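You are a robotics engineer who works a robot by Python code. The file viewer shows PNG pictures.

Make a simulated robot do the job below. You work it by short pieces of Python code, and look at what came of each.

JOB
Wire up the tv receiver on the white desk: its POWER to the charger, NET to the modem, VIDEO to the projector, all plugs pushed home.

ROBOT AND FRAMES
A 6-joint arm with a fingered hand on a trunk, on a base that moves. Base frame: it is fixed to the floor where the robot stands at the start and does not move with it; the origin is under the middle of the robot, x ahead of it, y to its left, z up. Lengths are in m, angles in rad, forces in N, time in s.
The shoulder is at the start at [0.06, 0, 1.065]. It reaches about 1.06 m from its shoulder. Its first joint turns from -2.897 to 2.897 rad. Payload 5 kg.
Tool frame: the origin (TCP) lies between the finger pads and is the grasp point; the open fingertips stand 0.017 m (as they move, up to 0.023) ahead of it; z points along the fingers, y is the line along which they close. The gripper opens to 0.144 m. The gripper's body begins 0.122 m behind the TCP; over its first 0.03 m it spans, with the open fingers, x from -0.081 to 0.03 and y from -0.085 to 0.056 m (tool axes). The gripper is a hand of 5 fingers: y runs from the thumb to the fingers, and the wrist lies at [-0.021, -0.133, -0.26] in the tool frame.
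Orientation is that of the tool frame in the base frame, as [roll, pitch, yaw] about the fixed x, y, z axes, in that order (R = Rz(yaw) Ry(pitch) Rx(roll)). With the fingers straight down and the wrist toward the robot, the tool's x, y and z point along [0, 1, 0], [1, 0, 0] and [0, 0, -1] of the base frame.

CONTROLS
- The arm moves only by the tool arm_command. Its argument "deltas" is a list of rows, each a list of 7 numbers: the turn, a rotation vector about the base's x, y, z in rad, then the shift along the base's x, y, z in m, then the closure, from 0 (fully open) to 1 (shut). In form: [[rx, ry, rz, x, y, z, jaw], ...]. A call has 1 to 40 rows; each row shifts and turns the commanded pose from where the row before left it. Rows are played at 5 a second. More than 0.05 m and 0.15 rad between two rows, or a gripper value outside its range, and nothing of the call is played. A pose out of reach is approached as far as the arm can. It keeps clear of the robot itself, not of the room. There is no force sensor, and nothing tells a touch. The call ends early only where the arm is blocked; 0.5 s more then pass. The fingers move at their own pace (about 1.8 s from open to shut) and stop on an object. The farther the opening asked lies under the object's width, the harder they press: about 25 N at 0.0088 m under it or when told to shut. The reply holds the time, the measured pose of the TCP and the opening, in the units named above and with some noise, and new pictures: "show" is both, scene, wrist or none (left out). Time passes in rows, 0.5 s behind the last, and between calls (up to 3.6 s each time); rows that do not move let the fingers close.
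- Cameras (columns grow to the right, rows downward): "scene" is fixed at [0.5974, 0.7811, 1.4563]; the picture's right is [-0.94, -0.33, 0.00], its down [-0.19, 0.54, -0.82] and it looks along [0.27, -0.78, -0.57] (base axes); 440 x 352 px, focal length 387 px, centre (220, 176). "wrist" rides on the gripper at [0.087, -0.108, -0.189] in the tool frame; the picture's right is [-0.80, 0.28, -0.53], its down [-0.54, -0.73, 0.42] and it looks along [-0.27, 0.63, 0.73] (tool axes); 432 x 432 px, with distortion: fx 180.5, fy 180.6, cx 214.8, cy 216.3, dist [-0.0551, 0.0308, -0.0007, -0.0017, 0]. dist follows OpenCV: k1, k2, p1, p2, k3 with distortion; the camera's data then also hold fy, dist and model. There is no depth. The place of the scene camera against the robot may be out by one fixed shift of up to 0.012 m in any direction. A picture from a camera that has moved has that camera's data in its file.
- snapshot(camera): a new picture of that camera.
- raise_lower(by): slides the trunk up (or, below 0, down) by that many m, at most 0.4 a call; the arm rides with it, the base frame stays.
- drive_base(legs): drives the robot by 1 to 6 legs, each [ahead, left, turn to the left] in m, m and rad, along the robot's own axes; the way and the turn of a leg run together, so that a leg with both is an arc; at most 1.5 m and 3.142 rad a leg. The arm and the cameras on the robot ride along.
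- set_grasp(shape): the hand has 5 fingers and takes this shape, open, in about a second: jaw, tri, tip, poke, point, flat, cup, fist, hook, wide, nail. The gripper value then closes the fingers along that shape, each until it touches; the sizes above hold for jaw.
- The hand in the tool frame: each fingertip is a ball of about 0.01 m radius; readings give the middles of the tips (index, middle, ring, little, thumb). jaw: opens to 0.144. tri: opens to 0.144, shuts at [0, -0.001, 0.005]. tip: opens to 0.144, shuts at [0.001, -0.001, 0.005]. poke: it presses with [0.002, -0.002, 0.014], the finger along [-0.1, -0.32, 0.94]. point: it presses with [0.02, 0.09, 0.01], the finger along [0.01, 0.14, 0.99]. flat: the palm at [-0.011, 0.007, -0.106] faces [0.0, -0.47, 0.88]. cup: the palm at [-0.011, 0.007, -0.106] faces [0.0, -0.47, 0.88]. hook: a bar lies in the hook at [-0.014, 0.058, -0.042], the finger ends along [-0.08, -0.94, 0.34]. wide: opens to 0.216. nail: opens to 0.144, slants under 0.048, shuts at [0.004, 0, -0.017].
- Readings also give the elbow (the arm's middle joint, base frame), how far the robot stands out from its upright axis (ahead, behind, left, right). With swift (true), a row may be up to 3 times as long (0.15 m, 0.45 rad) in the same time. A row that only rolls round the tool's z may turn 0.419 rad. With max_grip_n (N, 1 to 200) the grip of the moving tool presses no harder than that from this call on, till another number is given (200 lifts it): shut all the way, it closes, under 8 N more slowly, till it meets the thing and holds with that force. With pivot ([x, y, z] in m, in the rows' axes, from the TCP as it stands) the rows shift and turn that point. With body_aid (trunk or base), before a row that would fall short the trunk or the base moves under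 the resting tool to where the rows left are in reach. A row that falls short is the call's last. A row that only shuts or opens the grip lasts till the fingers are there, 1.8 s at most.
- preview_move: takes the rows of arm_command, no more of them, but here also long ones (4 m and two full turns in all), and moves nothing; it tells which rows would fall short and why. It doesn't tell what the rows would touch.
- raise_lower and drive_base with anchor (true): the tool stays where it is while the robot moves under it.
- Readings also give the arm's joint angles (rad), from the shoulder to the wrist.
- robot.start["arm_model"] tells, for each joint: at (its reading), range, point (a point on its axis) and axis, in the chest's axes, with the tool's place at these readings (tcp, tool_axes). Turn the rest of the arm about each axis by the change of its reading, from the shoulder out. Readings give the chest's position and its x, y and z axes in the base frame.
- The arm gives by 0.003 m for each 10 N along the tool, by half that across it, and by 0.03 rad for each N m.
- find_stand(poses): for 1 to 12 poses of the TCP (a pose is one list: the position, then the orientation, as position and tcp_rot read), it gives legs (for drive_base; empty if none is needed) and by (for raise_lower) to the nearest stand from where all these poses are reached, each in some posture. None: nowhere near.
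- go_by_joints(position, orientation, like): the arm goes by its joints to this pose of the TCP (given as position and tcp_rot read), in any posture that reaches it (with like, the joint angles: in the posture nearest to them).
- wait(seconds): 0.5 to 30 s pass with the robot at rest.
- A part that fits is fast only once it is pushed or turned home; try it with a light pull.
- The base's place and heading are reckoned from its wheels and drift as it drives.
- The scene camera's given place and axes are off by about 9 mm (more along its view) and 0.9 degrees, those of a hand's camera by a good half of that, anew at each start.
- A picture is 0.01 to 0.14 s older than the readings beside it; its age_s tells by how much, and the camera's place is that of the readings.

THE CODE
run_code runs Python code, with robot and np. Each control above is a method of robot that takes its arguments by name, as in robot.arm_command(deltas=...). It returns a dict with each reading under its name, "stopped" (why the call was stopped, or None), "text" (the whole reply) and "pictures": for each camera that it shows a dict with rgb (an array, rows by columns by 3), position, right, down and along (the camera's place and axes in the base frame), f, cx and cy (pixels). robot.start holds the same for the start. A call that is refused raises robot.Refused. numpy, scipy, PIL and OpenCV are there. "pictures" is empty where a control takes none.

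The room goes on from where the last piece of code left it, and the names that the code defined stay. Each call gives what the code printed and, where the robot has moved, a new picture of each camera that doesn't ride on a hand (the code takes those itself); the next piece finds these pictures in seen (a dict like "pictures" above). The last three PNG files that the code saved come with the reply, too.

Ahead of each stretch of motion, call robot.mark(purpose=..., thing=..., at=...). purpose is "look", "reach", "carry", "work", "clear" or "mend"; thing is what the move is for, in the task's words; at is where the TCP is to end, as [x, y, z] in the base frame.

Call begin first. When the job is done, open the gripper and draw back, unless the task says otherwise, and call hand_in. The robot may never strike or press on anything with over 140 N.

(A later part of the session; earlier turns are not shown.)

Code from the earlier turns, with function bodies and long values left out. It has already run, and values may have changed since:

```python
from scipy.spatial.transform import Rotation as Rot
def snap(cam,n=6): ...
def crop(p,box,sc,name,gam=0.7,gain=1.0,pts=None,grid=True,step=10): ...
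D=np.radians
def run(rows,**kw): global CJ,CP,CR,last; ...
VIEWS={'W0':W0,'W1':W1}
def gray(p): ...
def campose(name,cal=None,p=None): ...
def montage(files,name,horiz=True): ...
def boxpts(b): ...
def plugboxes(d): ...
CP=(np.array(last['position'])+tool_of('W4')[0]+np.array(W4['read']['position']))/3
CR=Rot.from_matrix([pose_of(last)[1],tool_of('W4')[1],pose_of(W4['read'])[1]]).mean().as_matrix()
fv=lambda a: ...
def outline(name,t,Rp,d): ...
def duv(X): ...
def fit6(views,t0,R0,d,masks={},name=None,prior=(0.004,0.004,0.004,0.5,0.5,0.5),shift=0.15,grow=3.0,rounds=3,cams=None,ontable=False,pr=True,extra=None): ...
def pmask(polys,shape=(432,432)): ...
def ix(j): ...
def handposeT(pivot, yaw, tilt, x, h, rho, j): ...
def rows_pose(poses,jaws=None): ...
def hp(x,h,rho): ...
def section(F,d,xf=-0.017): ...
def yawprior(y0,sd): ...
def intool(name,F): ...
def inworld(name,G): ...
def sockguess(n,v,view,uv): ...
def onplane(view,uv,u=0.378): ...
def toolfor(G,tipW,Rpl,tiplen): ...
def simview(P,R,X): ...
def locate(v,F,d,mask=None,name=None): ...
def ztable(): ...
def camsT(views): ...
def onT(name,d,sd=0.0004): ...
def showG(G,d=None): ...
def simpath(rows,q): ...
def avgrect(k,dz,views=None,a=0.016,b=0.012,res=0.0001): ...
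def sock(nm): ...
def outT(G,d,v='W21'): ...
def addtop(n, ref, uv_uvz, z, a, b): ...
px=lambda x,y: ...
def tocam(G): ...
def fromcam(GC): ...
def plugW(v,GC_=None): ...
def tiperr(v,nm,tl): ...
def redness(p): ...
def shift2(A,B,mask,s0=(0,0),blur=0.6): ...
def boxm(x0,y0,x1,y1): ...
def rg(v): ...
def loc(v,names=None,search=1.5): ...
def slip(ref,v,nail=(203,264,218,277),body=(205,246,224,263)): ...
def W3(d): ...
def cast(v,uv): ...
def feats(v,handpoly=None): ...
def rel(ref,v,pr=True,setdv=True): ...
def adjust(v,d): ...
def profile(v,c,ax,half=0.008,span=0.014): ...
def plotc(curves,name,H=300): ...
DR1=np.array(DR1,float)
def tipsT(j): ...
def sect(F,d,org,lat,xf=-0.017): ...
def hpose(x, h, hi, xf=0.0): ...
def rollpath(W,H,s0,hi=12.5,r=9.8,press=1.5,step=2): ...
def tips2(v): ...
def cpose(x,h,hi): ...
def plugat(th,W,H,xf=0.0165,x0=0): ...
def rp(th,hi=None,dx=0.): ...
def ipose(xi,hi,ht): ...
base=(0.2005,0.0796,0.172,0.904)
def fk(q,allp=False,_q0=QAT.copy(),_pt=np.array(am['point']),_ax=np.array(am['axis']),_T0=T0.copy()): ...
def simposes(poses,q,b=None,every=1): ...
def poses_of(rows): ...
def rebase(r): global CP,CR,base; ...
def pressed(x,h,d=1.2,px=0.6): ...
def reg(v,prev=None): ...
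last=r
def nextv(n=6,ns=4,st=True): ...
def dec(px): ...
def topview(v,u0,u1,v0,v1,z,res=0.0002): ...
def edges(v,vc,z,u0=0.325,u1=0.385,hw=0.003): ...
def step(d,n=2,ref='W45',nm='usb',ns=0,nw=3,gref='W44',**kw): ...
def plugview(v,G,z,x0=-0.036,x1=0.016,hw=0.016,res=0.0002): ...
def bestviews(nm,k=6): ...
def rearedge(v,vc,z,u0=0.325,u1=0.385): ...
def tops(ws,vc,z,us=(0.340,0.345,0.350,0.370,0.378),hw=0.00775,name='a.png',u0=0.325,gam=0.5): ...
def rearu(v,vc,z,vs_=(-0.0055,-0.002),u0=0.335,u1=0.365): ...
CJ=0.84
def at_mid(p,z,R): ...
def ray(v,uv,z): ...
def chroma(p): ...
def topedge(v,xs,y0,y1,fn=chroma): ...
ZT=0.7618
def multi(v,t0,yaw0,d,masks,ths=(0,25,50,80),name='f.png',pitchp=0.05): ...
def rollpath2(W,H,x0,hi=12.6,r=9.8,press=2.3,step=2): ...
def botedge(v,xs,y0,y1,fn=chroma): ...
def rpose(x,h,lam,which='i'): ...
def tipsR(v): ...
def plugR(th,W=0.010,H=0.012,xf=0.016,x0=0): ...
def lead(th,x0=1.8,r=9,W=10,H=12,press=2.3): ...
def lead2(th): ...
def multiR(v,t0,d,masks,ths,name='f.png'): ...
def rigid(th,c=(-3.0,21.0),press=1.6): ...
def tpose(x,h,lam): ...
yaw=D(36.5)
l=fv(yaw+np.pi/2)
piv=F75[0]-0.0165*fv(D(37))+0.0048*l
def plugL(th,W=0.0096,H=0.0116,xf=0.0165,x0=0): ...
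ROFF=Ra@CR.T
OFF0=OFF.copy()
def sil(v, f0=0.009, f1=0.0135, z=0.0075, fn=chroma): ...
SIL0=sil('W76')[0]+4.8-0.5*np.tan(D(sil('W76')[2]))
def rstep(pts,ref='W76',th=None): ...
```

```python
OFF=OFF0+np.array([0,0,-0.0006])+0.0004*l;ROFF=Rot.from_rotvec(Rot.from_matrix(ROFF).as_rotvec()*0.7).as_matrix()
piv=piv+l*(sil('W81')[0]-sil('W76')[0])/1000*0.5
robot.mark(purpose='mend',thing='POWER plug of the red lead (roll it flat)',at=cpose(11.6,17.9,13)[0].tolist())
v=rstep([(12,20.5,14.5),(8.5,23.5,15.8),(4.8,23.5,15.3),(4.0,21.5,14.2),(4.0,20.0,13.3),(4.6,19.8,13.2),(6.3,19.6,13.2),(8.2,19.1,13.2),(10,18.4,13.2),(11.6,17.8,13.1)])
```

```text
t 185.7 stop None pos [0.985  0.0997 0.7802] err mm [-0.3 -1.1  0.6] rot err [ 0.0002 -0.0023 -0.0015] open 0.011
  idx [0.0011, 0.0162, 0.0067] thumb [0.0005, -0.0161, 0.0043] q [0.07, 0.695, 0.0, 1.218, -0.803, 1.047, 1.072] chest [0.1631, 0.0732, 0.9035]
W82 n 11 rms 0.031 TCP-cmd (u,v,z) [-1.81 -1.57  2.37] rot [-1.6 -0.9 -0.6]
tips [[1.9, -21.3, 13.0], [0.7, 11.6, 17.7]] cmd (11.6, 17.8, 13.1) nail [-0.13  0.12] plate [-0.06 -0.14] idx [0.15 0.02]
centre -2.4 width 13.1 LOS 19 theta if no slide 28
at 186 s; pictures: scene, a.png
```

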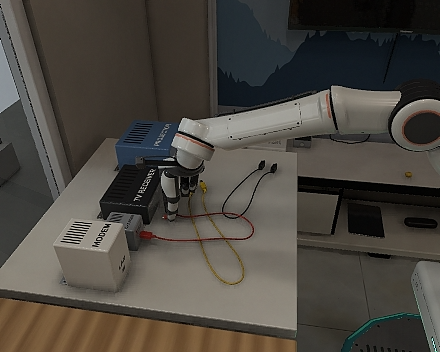

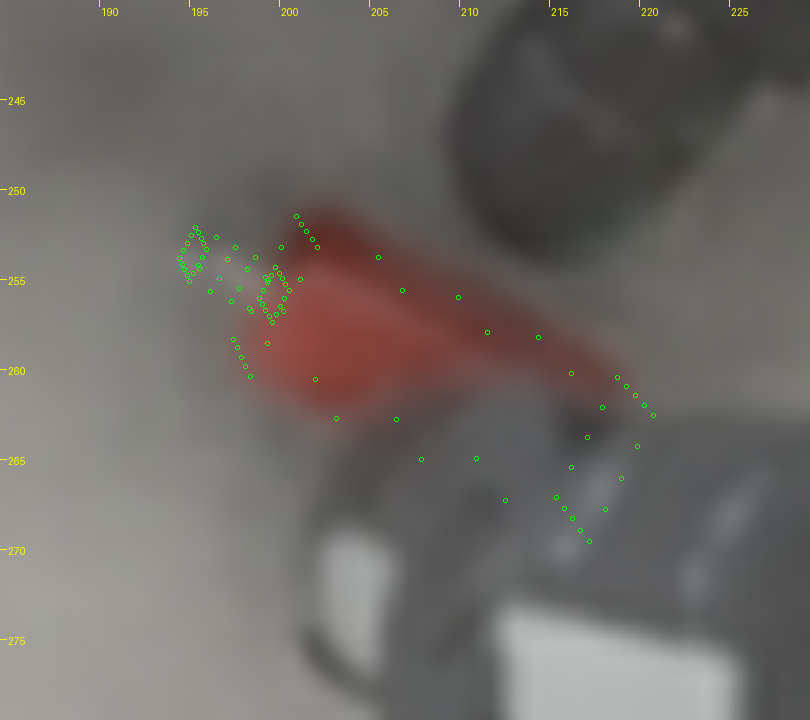

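```python
mT=pmask([[(199.5,290),(201,269),(203.5,265),(208,261.8),(213,260.3),(217,261.5),(240,262),(240,300)],[(208.5,235),(240,235),(240,252),(217,254),(212,253.5),(208.5,250)]])
def fitL(v,ths,d=np.array([0.0273,0.0096,0.0116,0.0066,0.0025,0.0083,0.008,0.005]),x0=0,name='f.png',m=None):
    res=[];zt=ZT+0.0012
    ex=lambda t,R:[((boxpts(plugboxes(d)[1])@R.T+t)[:,2].min()-zt)/0.0002]
    for th in ths:
        t,R,c=fit6([v],*plugL(th,x0=x0),d,masks={v:mT if m is None else m},shift=0.02,prior=(0.003,0.004,0.004,0.3,0.03,0.1),extra=ex);res.append((c,t,R))
        print('    ',sect((t,R),d,piv,l).tolist(),'front ahead',round((t-piv)@fv(yaw)*1000,1))
    c,t,R=min(res,key=lambda a:a[0]);fit6([v],t,R,d,masks={v:mT if m is None else m},shift=0.02,name=name,rounds=1,pr=False,extra=ex);return t,R
for w in ('W79','W80','W82'):
    print(w,tips2(w));F=fitL(w,(30,50),name=w+'.png')
montage(['W80.png','W82.png'],'f.png')
```

```text
W79 [[1.3, -25.4, 13.1], [-0.0, 7.0, 20.5]]
front [0.9942 0.1126 0.7697] roll -12.7 pitch-up -1.7 yaw 35.7 shifts [[-0.0, -0.0]] cost 103.1 sd mm [0.12 0.31 0.41] deg [0.8 1.5 1.1]
     [[-7.0, 3.8], [2.3, 1.7], [4.9, 13.0], [-4.5, 15.2]] front ahead 16.4
front [0.9933 0.1128 0.7701] roll -23.0 pitch-up -5.5 yaw 42.5 shifts [[-0.0, 0.0]] cost 116.7 sd mm [0.1  0.26 0.34] deg [1.7 1.3 0.8]
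     [[-9.0, 6.5], [-0.3, 2.8], [4.3, 13.4], [-4.4, 17.1]] front ahead 15.8
W80 [[1.2, -21.9, 13.4], [-0.1, 10.7, 19.6]]
front [0.9929 0.1133 0.7705] roll -32.6 pitch-up -0.0 yaw 35.0 shifts [[0.0, 0.0]] cost 78.1 sd mm [0.3  0.25 0.43] deg [2.4 1.6 1.1]
     [[-6.7, 6.4], [1.4, 1.2], [7.6, 11.0], [-0.4, 16.1]] front ahead 15.7
front [0.9929 0.1133 0.7706] roll -33.7 pitch-up 0.2 yaw 34.9 shifts [[0.0, -0.0]] cost 80.5 sd mm [0.35 0.27 0.47] deg [2.4 1.5 1.3]
     [[-6.7, 6.6], [1.3, 1.2], [7.7, 10.9], [-0.3, 16.2]] front ahead 15.7
W82 [[1.9, -21.3, 13.0], [0.7, 11.6, 17.7]]
front [0.9954 0.112  0.7708] roll -38.3 pitch-up 0.6 yaw 33.8 shifts [[-0.0, 0.0]] cost 84.6 sd mm [0.32 0.2  0.45] deg [2.3 1.5 0.9]
     [[-9.0, 7.2], [-1.5, 1.3], [5.7, 10.4], [-1.9, 16.3]] front ahead 17.0
front [0.9912 0.1134 0.7696] roll -83.3 pitch-up 2.4 yaw 33.9 shifts [[0.0, 0.0]] cost 101.3 sd mm [0.35 0.28 0.78] deg [3.  1.4 2. ]
     [[-4.4, 11.2], [-3.3, 1.6], [8.2, 3.0], [7.1, 12.5]] front ahead 14.4
at 186 s; pictures: W79.png, f.png
```

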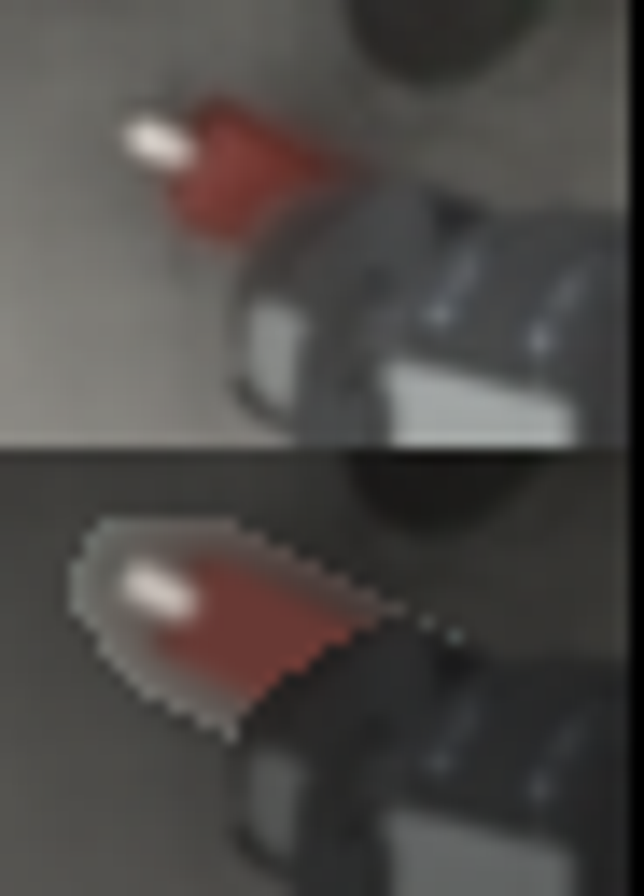

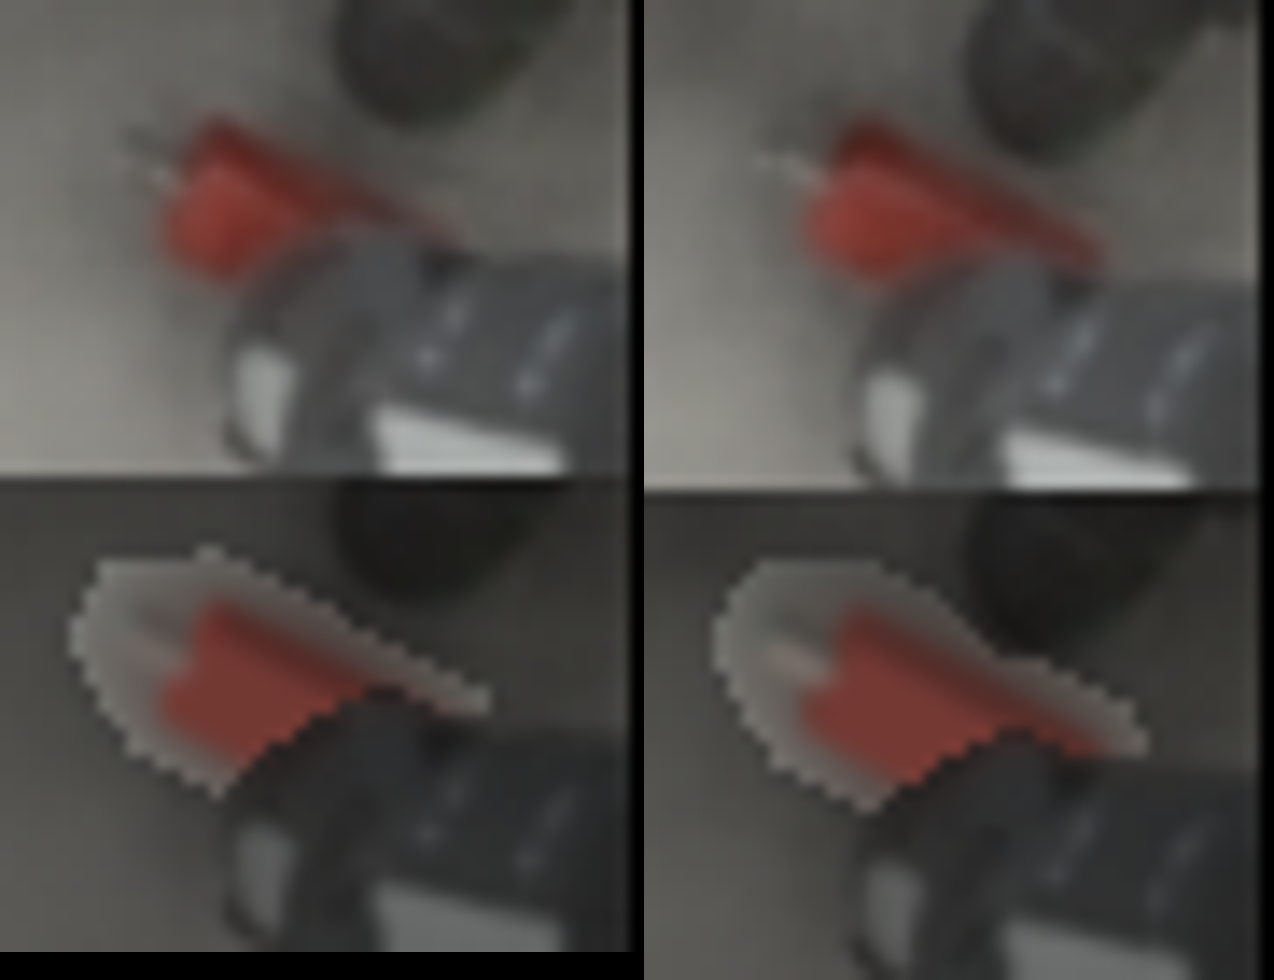

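```python
v=rstep([(12.3,17.1,13.0),(13.0,16.3,12.9),(13.7,15.5,12.8),(14.4,14.8,12.7)],th=52)
F=fitL(v,(35,55,75),x0=-0.002)
```

```text
t 187.2 stop None pos [0.9829 0.1011 0.7788] err mm [-0.6 -2.2  0.8] rot err [ 0.0032 -0.0055  0.0015] open 0.011
  idx [0.0011, 0.0162, 0.0067] thumb [0.0005, -0.0161, 0.0043] q [0.042, 0.661, 0.0, 1.3, -0.913, 0.986, 1.21] chest [0.1631, 0.0732, 0.9035]
W83 n 11 rms 0.061 TCP-cmd (u,v,z) [-2.42 -2.19  2.26] rot [ 2.4 -4.8  2.5]
tips [[1.2, -19.1, 12.5], [-0.2, 14.1, 14.6]] cmd (14.4, 14.8, 12.7) nail [-0.06 -0.05] plate [-0.01 -0.3 ] idx [0.21 0.11]
centre -5.7 width 12.5 LOS 24 theta if no slide 0
front [0.9956 0.1101 0.7714] roll -36.8 pitch-up 1.9 yaw 33.2 shifts [[-0.0, 0.0]] cost 71.6 sd mm [0.22 0.18 0.45] deg [2.1 1.6 0.7]
     [[-10.5, 7.3], [-2.8, 1.5], [4.1, 10.8], [-3.5, 16.5]] front ahead 16.1
front [0.9926 0.1129 0.7691] roll -75.1 pitch-up -4.0 yaw 38.1 shifts [[0.0, 0.0]] cost 332.2 sd mm [0.2  0.28 0.5 ] deg [2.4 1.4 1.4]
     [[-7.4, 11.6], [-5.0, 2.4], [6.2, 5.3], [3.8, 14.6]] front ahead 15.3
front [0.9924 0.1131 0.7693] roll -73.0 pitch-up -3.1 yaw 36.6 shifts [[0.0, 0.0]] cost 324.8 sd mm [0.2  0.41 0.42] deg [2.2 1.3 1.6]
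     [[-6.8, 11.3], [-4.0, 2.2], [7.1, 5.6], [4.3, 14.7]] front ahead 15.2
at 187 s; pictures: scene, a.png, f.png
```

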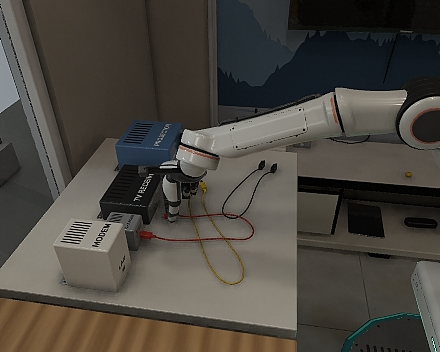

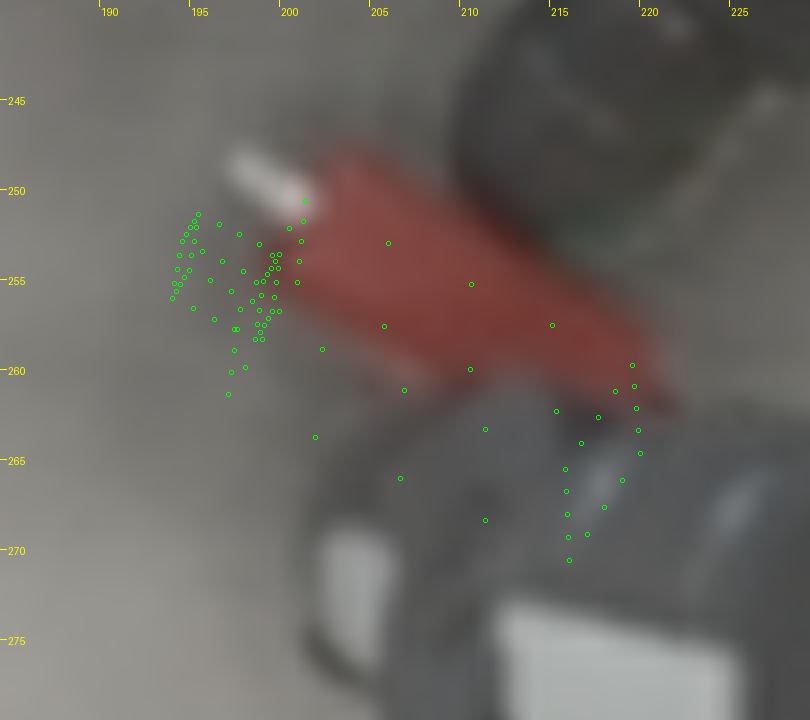

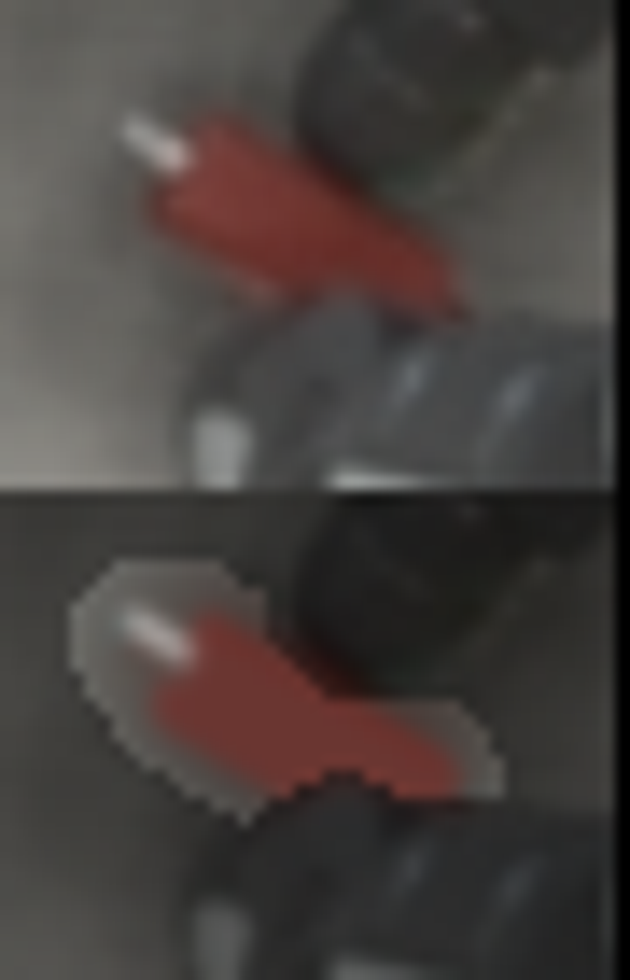

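```python
VIEWS['S83']=snap('scene',6)
crop(VIEWS['S83'],(120,120,440,352),4,'a.png',gam=0.7,step=20)
cand=[]
for v in VIEWS:
    if v[0]=='W':
        try: t=duv(campose(v)[1])
        except: continue
        if t[0]<0.0: cand.append((v,t.round(2).tolist()))
print(cand, duv(np.array([base[0],base[1],base[3]])), last.get('stands out'),[k for k in last])
fs=[]
for w in ('W0','W1','W2'):
    crop(VIEWS[w],(0,0,432,432),1.2,w+'.png',step=50);fs.append(w+'.png')
montage(fs,'b.png')
```

```text
[('W0', [-0.35, 0.06, 1.22]), ('W1', [-0.35, 0.06, 1.22]), ('W2', [-0.28, 0.45, 1.32]), ('W3', [-0.07, 0.56, 1.32]), ('W4', [-0.07, 0.56, 1.16]), ('W5', [-0.04, 0.44, 1.02]), ('W6', [-0.03, 0.48, 0.99]), ('W7', [-0.01, 0.48, 0.99]), ('W8', [-0.04, 0.49, 1.0]), ('W8b', [-0.04, 0.49, 1.0]), ('W9', [-0.04, 0.49, 1.0]), ('W10', [-0.02, 0.49, 0.99]), ('W11', [-0.07, 0.49, 1.0]), ('W12', [-0.08, 0.49, 0.99]), ('W13', [-0.07, 0.48, 0.99]), ('W14', [-0.06, 0.48, 0.99]), ('W18', [-0.04, 0.54, 0.97]), ('W19', [-0.04, 0.54, 0.97]), ('W20', [-0.04, 0.55, 0.99]), ('W37', [-0.0, 0.54, 1.02]), ('W38', [-0.04, 0.53, 1.0]), ('W39', [-0.07, 0.53, 0.99]), ('W40', [-0.11, 0.53, 0.97]), ('W41', [-0.11, 0.53, 0.97]), ('W42', [-0.07, 0.53, 1.0]), ('Wx', [-0.07, 0.53, 1.0]), ('Wy', [-0.07, 0.53, 1.0]), ('Wz', [-0.07, 0.53, 1.0]), ('W43', [-0.07, 0.53, 1.0])] [-0.48080415  0.50764577  0.9032    ] [0.853, 0.319, 0.319, 0.319] ['stopped', 'text', 'clock', 'position', 'tcp_rot', 'opening', 'shape', 'fingertips', 'joint angles', 'elbow', "joints allow a turn about the tool's z of", 'trunk travel left (down, up)', 'robot x, y, heading', 'stands out', 'chest position', 'chest axes', 'pictures']
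at 187 s; pictures: a.png, b.png
```

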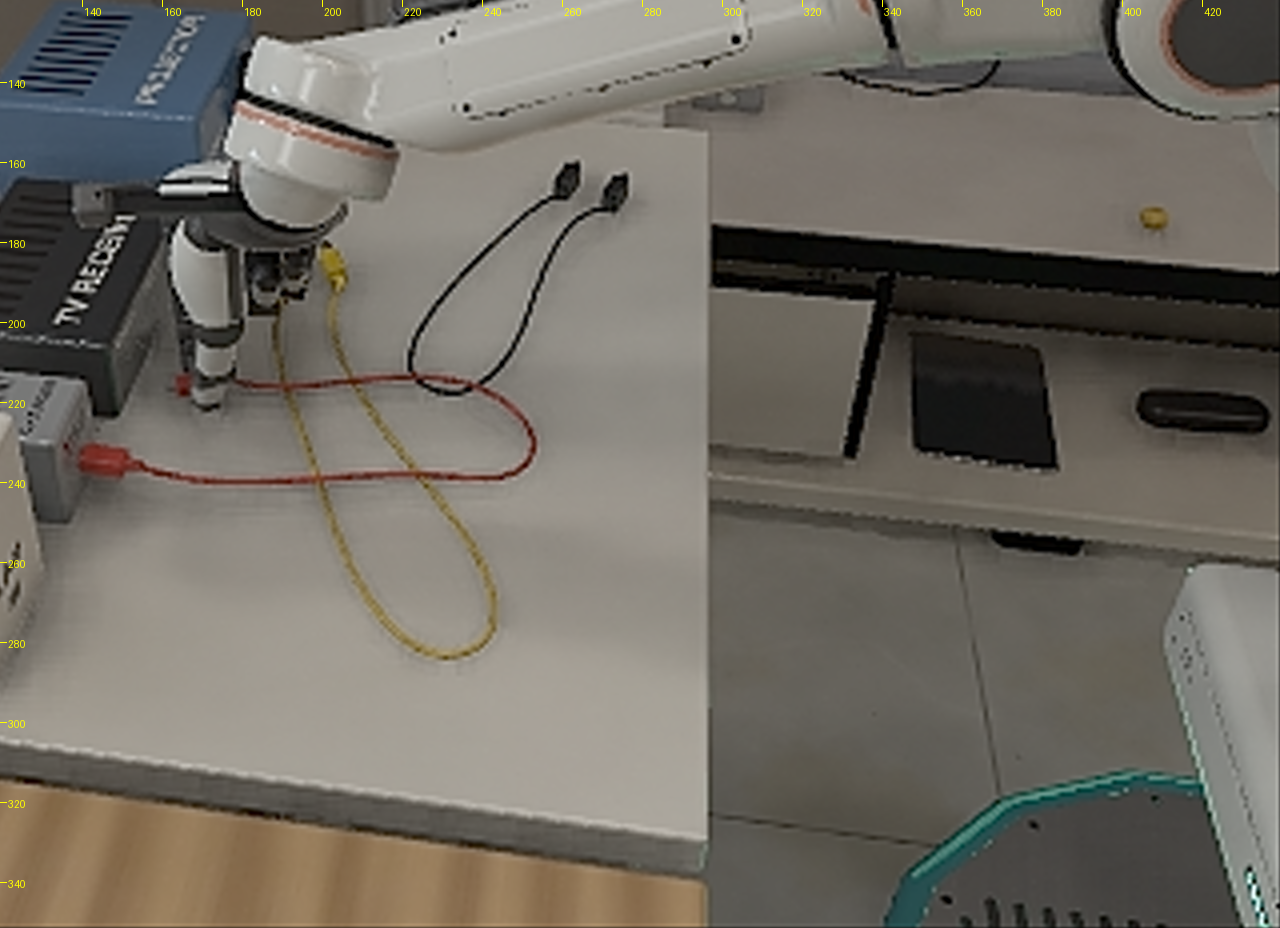

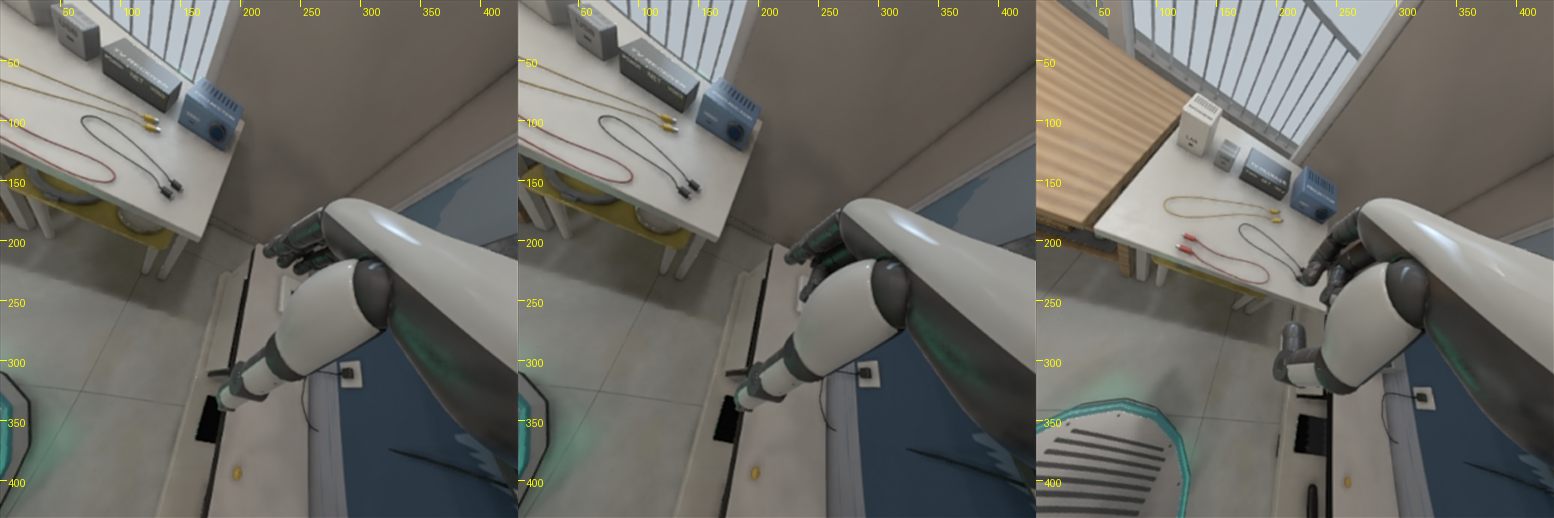

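```python
import linecache
def src(f):
    try:
        c=f.__code__
        L=linecache.cache[c.co_filename][2]
        out=[L[c.co_firstlineno-1]]
        for l in L[c.co_firstlineno:]:
            if l.strip() and not l.startswith((' ','\t')): break
            out.append(l)
        return ''.join(x if x.endswith('\n') else x+'\n' for x in out)
    except Exception as e: return 'ERR %s'%e
for n in ['plan','run','go','rows_to','rows_pose','poses_of','simposes','ik','Rtool','Rp_','duv','wuv','W3','sock','nextv','register','reg','rel','actual','tipsA','tips2','tipsT','at_mid','rebase']:
    print(src(globals()[n]))
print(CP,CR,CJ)
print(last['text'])
```

```text
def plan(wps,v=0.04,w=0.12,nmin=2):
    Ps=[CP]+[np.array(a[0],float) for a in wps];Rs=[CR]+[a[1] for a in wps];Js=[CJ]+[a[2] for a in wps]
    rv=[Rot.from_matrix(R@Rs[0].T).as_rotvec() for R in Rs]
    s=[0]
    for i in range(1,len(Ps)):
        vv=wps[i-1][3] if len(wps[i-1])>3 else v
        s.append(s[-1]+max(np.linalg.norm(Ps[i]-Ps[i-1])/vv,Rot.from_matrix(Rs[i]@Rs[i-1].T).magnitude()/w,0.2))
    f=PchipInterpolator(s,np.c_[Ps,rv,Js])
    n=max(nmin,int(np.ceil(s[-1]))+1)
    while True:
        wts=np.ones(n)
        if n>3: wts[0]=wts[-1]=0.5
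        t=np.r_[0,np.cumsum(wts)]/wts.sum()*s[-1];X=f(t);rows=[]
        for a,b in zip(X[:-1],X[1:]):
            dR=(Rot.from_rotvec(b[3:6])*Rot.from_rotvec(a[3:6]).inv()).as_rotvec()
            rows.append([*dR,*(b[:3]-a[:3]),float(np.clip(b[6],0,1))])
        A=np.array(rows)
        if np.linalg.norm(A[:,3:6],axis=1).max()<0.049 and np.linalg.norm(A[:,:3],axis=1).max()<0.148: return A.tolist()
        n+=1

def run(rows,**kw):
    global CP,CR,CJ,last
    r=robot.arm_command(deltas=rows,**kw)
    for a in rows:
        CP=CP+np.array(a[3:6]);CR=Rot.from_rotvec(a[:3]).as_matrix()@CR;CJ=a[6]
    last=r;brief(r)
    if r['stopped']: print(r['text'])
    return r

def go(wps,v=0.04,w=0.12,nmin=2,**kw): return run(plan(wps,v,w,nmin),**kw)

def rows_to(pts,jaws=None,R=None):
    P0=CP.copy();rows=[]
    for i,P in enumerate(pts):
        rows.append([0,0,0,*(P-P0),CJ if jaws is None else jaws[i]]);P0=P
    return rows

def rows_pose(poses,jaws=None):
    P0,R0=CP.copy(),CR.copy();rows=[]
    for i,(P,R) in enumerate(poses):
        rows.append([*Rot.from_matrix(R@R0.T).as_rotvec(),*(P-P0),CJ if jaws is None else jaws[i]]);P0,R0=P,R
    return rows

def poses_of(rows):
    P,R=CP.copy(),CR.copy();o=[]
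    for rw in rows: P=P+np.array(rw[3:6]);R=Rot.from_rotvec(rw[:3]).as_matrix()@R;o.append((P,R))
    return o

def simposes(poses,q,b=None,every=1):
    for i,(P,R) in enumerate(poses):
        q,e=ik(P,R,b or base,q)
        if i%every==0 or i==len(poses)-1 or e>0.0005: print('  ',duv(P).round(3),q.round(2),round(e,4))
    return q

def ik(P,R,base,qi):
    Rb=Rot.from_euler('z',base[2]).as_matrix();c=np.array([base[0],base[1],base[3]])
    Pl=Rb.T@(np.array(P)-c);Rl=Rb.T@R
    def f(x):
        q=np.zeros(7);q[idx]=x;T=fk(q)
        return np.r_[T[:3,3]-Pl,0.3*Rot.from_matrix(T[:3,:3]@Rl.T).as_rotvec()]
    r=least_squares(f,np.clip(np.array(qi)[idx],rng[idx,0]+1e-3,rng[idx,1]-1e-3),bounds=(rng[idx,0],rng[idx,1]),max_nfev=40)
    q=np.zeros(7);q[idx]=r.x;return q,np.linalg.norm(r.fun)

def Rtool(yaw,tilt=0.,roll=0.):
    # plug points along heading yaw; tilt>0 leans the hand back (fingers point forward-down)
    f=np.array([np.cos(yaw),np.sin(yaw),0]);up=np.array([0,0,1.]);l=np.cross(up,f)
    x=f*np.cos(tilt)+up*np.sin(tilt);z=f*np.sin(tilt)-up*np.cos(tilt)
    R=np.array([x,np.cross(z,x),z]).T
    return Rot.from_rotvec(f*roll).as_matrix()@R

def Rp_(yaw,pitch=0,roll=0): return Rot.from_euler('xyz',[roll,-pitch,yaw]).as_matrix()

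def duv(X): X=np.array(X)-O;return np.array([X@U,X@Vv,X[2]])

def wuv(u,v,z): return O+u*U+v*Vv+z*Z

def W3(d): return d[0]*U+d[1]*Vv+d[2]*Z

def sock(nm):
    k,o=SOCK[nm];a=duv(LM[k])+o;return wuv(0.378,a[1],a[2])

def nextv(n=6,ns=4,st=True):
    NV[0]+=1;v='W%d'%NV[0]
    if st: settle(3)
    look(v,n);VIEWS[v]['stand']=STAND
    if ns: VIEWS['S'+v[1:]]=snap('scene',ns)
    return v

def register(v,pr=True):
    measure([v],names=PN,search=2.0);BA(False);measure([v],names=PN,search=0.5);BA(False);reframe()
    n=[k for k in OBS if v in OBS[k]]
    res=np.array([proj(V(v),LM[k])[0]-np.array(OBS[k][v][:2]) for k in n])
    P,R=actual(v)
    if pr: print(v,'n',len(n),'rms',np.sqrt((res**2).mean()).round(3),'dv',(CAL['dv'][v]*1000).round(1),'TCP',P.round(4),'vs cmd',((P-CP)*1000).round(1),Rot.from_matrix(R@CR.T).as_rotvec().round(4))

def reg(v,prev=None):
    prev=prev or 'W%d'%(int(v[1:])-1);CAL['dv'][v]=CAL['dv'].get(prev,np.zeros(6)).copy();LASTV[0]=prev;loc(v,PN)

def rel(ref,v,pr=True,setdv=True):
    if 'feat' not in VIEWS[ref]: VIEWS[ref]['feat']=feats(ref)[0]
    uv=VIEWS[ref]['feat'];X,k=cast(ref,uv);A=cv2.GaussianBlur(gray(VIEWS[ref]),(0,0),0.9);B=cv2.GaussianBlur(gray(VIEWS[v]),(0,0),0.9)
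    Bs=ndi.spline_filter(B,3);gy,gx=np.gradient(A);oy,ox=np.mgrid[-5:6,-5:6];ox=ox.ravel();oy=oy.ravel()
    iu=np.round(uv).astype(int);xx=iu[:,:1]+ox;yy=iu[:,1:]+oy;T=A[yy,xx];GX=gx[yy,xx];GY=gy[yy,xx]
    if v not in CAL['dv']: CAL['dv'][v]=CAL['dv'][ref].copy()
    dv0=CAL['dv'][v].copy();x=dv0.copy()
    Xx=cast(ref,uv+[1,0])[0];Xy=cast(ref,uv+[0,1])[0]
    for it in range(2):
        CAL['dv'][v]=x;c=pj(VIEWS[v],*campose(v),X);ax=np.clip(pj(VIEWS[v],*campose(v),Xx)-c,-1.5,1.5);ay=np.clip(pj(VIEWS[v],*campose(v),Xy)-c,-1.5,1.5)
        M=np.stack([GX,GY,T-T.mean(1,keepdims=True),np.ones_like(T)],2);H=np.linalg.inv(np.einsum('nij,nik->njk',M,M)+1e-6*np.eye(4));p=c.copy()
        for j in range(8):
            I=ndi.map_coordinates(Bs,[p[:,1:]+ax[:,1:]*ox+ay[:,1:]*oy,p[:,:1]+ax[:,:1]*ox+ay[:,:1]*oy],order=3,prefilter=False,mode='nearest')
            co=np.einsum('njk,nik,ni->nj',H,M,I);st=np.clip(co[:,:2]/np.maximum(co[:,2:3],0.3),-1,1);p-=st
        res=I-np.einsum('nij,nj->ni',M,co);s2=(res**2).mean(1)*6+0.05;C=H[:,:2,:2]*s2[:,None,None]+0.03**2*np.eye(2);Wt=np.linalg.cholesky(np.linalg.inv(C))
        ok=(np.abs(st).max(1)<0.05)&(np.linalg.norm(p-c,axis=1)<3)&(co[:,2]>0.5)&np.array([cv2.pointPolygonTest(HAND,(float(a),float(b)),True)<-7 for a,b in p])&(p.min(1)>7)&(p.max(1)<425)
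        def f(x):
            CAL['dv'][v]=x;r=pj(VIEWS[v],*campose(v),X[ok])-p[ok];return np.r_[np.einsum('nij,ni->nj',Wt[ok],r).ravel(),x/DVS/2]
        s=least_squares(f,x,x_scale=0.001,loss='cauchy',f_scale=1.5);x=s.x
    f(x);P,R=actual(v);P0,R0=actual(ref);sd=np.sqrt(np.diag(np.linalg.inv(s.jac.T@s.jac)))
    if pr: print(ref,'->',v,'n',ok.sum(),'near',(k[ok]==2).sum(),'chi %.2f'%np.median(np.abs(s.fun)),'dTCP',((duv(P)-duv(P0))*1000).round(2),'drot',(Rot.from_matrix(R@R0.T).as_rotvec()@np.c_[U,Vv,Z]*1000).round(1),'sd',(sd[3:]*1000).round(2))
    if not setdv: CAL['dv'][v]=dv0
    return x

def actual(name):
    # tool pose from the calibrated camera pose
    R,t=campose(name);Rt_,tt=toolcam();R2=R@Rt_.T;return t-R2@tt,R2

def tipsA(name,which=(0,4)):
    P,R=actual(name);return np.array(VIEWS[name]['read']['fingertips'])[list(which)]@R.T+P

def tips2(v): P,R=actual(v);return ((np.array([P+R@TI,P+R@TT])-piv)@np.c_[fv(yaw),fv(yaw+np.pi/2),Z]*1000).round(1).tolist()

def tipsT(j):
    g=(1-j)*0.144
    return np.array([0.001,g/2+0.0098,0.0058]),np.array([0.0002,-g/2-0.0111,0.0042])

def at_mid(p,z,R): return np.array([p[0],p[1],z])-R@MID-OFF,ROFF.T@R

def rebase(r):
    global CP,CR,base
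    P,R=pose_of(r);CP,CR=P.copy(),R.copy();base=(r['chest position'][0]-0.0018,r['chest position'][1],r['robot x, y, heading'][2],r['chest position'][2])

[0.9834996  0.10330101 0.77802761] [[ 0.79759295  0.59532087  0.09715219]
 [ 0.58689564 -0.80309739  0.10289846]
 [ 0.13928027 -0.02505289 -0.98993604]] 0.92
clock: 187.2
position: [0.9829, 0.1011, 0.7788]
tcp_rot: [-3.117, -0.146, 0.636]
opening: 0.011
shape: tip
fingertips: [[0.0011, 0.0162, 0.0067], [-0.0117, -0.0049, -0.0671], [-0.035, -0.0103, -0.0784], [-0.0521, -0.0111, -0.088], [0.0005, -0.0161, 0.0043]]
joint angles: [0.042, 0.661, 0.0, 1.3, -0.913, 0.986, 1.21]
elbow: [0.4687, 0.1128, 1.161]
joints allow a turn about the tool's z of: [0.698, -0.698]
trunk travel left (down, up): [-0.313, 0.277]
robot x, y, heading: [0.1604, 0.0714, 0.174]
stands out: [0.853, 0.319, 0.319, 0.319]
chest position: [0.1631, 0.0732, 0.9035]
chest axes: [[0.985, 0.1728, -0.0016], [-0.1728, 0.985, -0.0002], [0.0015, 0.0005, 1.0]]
at 187 s; pictures: none, as the robot has not moved
```

```python
for n in ['look','snap','V','campose','pj','proj','topview','crop','montage','sil','fit6','fitplug','fitL','multi','pmask','outline','outT','intool','inworld','showG','tocam','toolfor','step','tiperr','tops','rearu','ray','settle','brief','camsT']:
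    try: print(src(globals()[n]))
    except Exception as e: print(n,e)
from PIL import Image
Image.fromarray(np.clip(VIEWS['S83']['rgb'],0,255).astype(np.uint8)).resize((1320,1056),Image.BICUBIC).save('s.png')
Image.fromarray(np.clip(VIEWS['W83']['rgb'],0,255).astype(np.uint8)).resize((1080,1080),Image.BICUBIC).save('w.png')
```

```text
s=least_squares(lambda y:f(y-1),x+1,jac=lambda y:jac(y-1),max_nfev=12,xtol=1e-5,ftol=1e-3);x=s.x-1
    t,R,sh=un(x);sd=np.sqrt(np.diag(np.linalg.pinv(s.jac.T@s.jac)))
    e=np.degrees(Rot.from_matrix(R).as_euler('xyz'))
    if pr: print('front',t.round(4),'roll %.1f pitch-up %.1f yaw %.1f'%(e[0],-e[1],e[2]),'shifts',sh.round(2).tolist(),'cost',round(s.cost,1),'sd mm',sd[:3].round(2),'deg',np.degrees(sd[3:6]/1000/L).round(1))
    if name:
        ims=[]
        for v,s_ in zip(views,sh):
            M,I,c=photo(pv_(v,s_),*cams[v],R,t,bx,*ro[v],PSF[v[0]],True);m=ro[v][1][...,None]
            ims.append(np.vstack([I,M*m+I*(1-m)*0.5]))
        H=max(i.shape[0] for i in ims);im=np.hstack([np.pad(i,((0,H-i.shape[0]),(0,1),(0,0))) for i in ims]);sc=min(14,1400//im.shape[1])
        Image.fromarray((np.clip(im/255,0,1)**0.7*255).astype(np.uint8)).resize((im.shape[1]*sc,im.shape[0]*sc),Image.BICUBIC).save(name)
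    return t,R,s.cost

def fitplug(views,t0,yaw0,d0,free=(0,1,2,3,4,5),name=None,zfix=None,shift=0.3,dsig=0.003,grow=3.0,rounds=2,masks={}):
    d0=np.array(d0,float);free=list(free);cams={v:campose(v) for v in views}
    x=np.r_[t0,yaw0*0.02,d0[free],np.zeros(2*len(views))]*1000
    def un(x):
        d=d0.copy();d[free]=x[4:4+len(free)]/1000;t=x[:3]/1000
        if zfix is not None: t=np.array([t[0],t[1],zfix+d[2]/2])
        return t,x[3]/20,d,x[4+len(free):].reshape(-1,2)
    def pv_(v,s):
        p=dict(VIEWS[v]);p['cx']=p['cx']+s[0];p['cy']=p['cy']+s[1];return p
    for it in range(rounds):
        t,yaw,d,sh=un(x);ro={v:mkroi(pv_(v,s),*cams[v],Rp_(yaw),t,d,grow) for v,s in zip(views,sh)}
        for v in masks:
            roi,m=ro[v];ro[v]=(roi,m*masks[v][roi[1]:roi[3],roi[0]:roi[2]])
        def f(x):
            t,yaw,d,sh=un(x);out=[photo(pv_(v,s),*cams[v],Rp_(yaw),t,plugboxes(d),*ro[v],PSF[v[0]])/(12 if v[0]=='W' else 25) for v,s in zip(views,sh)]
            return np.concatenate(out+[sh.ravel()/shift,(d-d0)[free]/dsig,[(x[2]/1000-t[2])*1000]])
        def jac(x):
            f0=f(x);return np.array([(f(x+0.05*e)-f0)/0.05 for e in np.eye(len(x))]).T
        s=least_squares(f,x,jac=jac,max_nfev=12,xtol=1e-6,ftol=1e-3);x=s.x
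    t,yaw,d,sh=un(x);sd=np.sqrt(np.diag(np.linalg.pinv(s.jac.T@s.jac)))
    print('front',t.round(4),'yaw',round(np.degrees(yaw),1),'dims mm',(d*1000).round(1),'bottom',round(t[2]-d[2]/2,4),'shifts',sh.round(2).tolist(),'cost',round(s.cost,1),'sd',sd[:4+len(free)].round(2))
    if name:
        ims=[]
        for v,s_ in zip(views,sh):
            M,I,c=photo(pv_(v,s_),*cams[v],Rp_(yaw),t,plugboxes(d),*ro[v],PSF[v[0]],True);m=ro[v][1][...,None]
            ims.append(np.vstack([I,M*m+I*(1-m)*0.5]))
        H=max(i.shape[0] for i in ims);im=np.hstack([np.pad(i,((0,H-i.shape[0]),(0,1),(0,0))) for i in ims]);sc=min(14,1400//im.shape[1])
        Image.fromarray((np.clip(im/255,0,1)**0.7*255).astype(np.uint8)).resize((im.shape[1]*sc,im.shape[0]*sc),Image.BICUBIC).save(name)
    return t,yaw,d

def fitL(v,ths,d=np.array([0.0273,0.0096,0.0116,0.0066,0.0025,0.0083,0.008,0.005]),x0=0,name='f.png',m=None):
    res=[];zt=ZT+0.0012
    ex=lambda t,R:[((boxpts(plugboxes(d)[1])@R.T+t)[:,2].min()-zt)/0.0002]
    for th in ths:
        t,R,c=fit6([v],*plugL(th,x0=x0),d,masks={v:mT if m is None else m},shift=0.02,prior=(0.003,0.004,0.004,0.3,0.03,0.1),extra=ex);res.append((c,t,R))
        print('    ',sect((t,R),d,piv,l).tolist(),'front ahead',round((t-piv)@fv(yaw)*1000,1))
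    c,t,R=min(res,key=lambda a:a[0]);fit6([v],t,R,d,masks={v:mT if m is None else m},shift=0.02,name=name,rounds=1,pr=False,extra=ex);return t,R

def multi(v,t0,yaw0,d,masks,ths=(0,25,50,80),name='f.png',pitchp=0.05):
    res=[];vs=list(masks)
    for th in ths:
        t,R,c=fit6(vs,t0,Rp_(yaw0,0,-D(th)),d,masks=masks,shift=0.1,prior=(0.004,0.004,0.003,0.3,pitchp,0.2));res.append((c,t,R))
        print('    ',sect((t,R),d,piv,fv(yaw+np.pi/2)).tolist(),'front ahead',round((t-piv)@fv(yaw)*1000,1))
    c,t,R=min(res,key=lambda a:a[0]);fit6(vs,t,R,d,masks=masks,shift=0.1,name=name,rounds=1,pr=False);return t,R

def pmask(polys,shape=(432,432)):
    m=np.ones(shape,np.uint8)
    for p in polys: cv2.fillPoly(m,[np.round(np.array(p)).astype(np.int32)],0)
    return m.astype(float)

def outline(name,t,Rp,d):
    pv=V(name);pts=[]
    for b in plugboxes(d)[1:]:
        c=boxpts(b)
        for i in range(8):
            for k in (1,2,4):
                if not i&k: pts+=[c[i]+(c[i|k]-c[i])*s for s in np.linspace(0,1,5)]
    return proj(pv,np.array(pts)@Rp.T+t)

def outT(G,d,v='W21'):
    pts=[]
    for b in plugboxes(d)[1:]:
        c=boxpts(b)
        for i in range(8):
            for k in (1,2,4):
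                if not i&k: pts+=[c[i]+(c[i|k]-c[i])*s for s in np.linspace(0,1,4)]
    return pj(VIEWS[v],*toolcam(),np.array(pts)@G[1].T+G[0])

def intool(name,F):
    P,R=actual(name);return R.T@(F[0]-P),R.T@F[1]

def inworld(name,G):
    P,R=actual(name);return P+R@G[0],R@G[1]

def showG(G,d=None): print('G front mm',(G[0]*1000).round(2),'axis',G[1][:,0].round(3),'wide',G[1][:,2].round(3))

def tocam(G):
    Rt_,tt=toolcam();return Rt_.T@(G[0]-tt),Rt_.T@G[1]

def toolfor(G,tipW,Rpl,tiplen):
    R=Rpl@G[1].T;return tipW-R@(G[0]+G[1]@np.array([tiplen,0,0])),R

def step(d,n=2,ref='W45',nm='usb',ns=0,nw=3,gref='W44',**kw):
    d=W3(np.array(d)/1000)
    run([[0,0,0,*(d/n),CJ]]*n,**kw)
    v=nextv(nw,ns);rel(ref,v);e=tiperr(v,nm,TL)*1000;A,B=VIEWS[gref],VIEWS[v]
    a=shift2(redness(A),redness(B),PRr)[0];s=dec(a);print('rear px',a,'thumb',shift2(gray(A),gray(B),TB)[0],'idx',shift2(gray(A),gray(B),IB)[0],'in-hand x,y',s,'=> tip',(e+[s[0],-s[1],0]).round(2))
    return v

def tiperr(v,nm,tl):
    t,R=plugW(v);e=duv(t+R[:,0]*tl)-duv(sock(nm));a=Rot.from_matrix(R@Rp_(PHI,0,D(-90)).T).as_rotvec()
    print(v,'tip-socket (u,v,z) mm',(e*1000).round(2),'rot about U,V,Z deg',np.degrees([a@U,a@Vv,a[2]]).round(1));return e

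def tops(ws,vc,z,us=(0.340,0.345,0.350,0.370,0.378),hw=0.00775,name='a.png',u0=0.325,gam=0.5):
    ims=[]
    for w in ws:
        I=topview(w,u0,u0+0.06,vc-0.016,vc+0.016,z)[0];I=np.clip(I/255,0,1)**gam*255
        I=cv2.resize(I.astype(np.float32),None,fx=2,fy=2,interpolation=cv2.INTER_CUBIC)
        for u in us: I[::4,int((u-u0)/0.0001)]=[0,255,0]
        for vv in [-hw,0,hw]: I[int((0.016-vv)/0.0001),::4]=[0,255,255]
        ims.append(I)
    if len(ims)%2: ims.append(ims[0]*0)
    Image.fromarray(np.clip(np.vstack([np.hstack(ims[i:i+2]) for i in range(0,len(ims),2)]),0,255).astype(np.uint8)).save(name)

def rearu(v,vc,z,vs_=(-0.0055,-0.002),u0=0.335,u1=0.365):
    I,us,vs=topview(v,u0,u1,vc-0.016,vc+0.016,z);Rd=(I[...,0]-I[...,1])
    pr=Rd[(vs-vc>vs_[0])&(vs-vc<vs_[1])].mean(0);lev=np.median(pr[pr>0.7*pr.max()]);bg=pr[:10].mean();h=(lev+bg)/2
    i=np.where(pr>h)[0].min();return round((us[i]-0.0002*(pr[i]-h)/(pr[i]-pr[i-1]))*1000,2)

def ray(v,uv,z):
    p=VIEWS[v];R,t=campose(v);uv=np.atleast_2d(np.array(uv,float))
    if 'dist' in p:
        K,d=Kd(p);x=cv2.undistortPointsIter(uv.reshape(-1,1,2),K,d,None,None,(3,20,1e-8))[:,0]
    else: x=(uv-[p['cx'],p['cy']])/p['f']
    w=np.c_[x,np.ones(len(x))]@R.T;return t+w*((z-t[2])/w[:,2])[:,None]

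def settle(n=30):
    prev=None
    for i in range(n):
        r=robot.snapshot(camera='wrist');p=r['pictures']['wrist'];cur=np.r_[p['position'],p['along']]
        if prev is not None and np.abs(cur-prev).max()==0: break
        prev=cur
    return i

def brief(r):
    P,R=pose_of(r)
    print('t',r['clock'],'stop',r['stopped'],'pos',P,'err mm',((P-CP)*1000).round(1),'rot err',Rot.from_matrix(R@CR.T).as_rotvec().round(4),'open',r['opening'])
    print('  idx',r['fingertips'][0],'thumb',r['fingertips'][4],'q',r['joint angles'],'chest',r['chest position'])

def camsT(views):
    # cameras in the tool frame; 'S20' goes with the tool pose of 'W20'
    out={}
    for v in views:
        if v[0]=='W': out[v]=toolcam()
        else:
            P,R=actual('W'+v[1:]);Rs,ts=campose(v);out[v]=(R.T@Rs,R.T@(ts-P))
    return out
at 187 s; pictures: s.png, w.png
```

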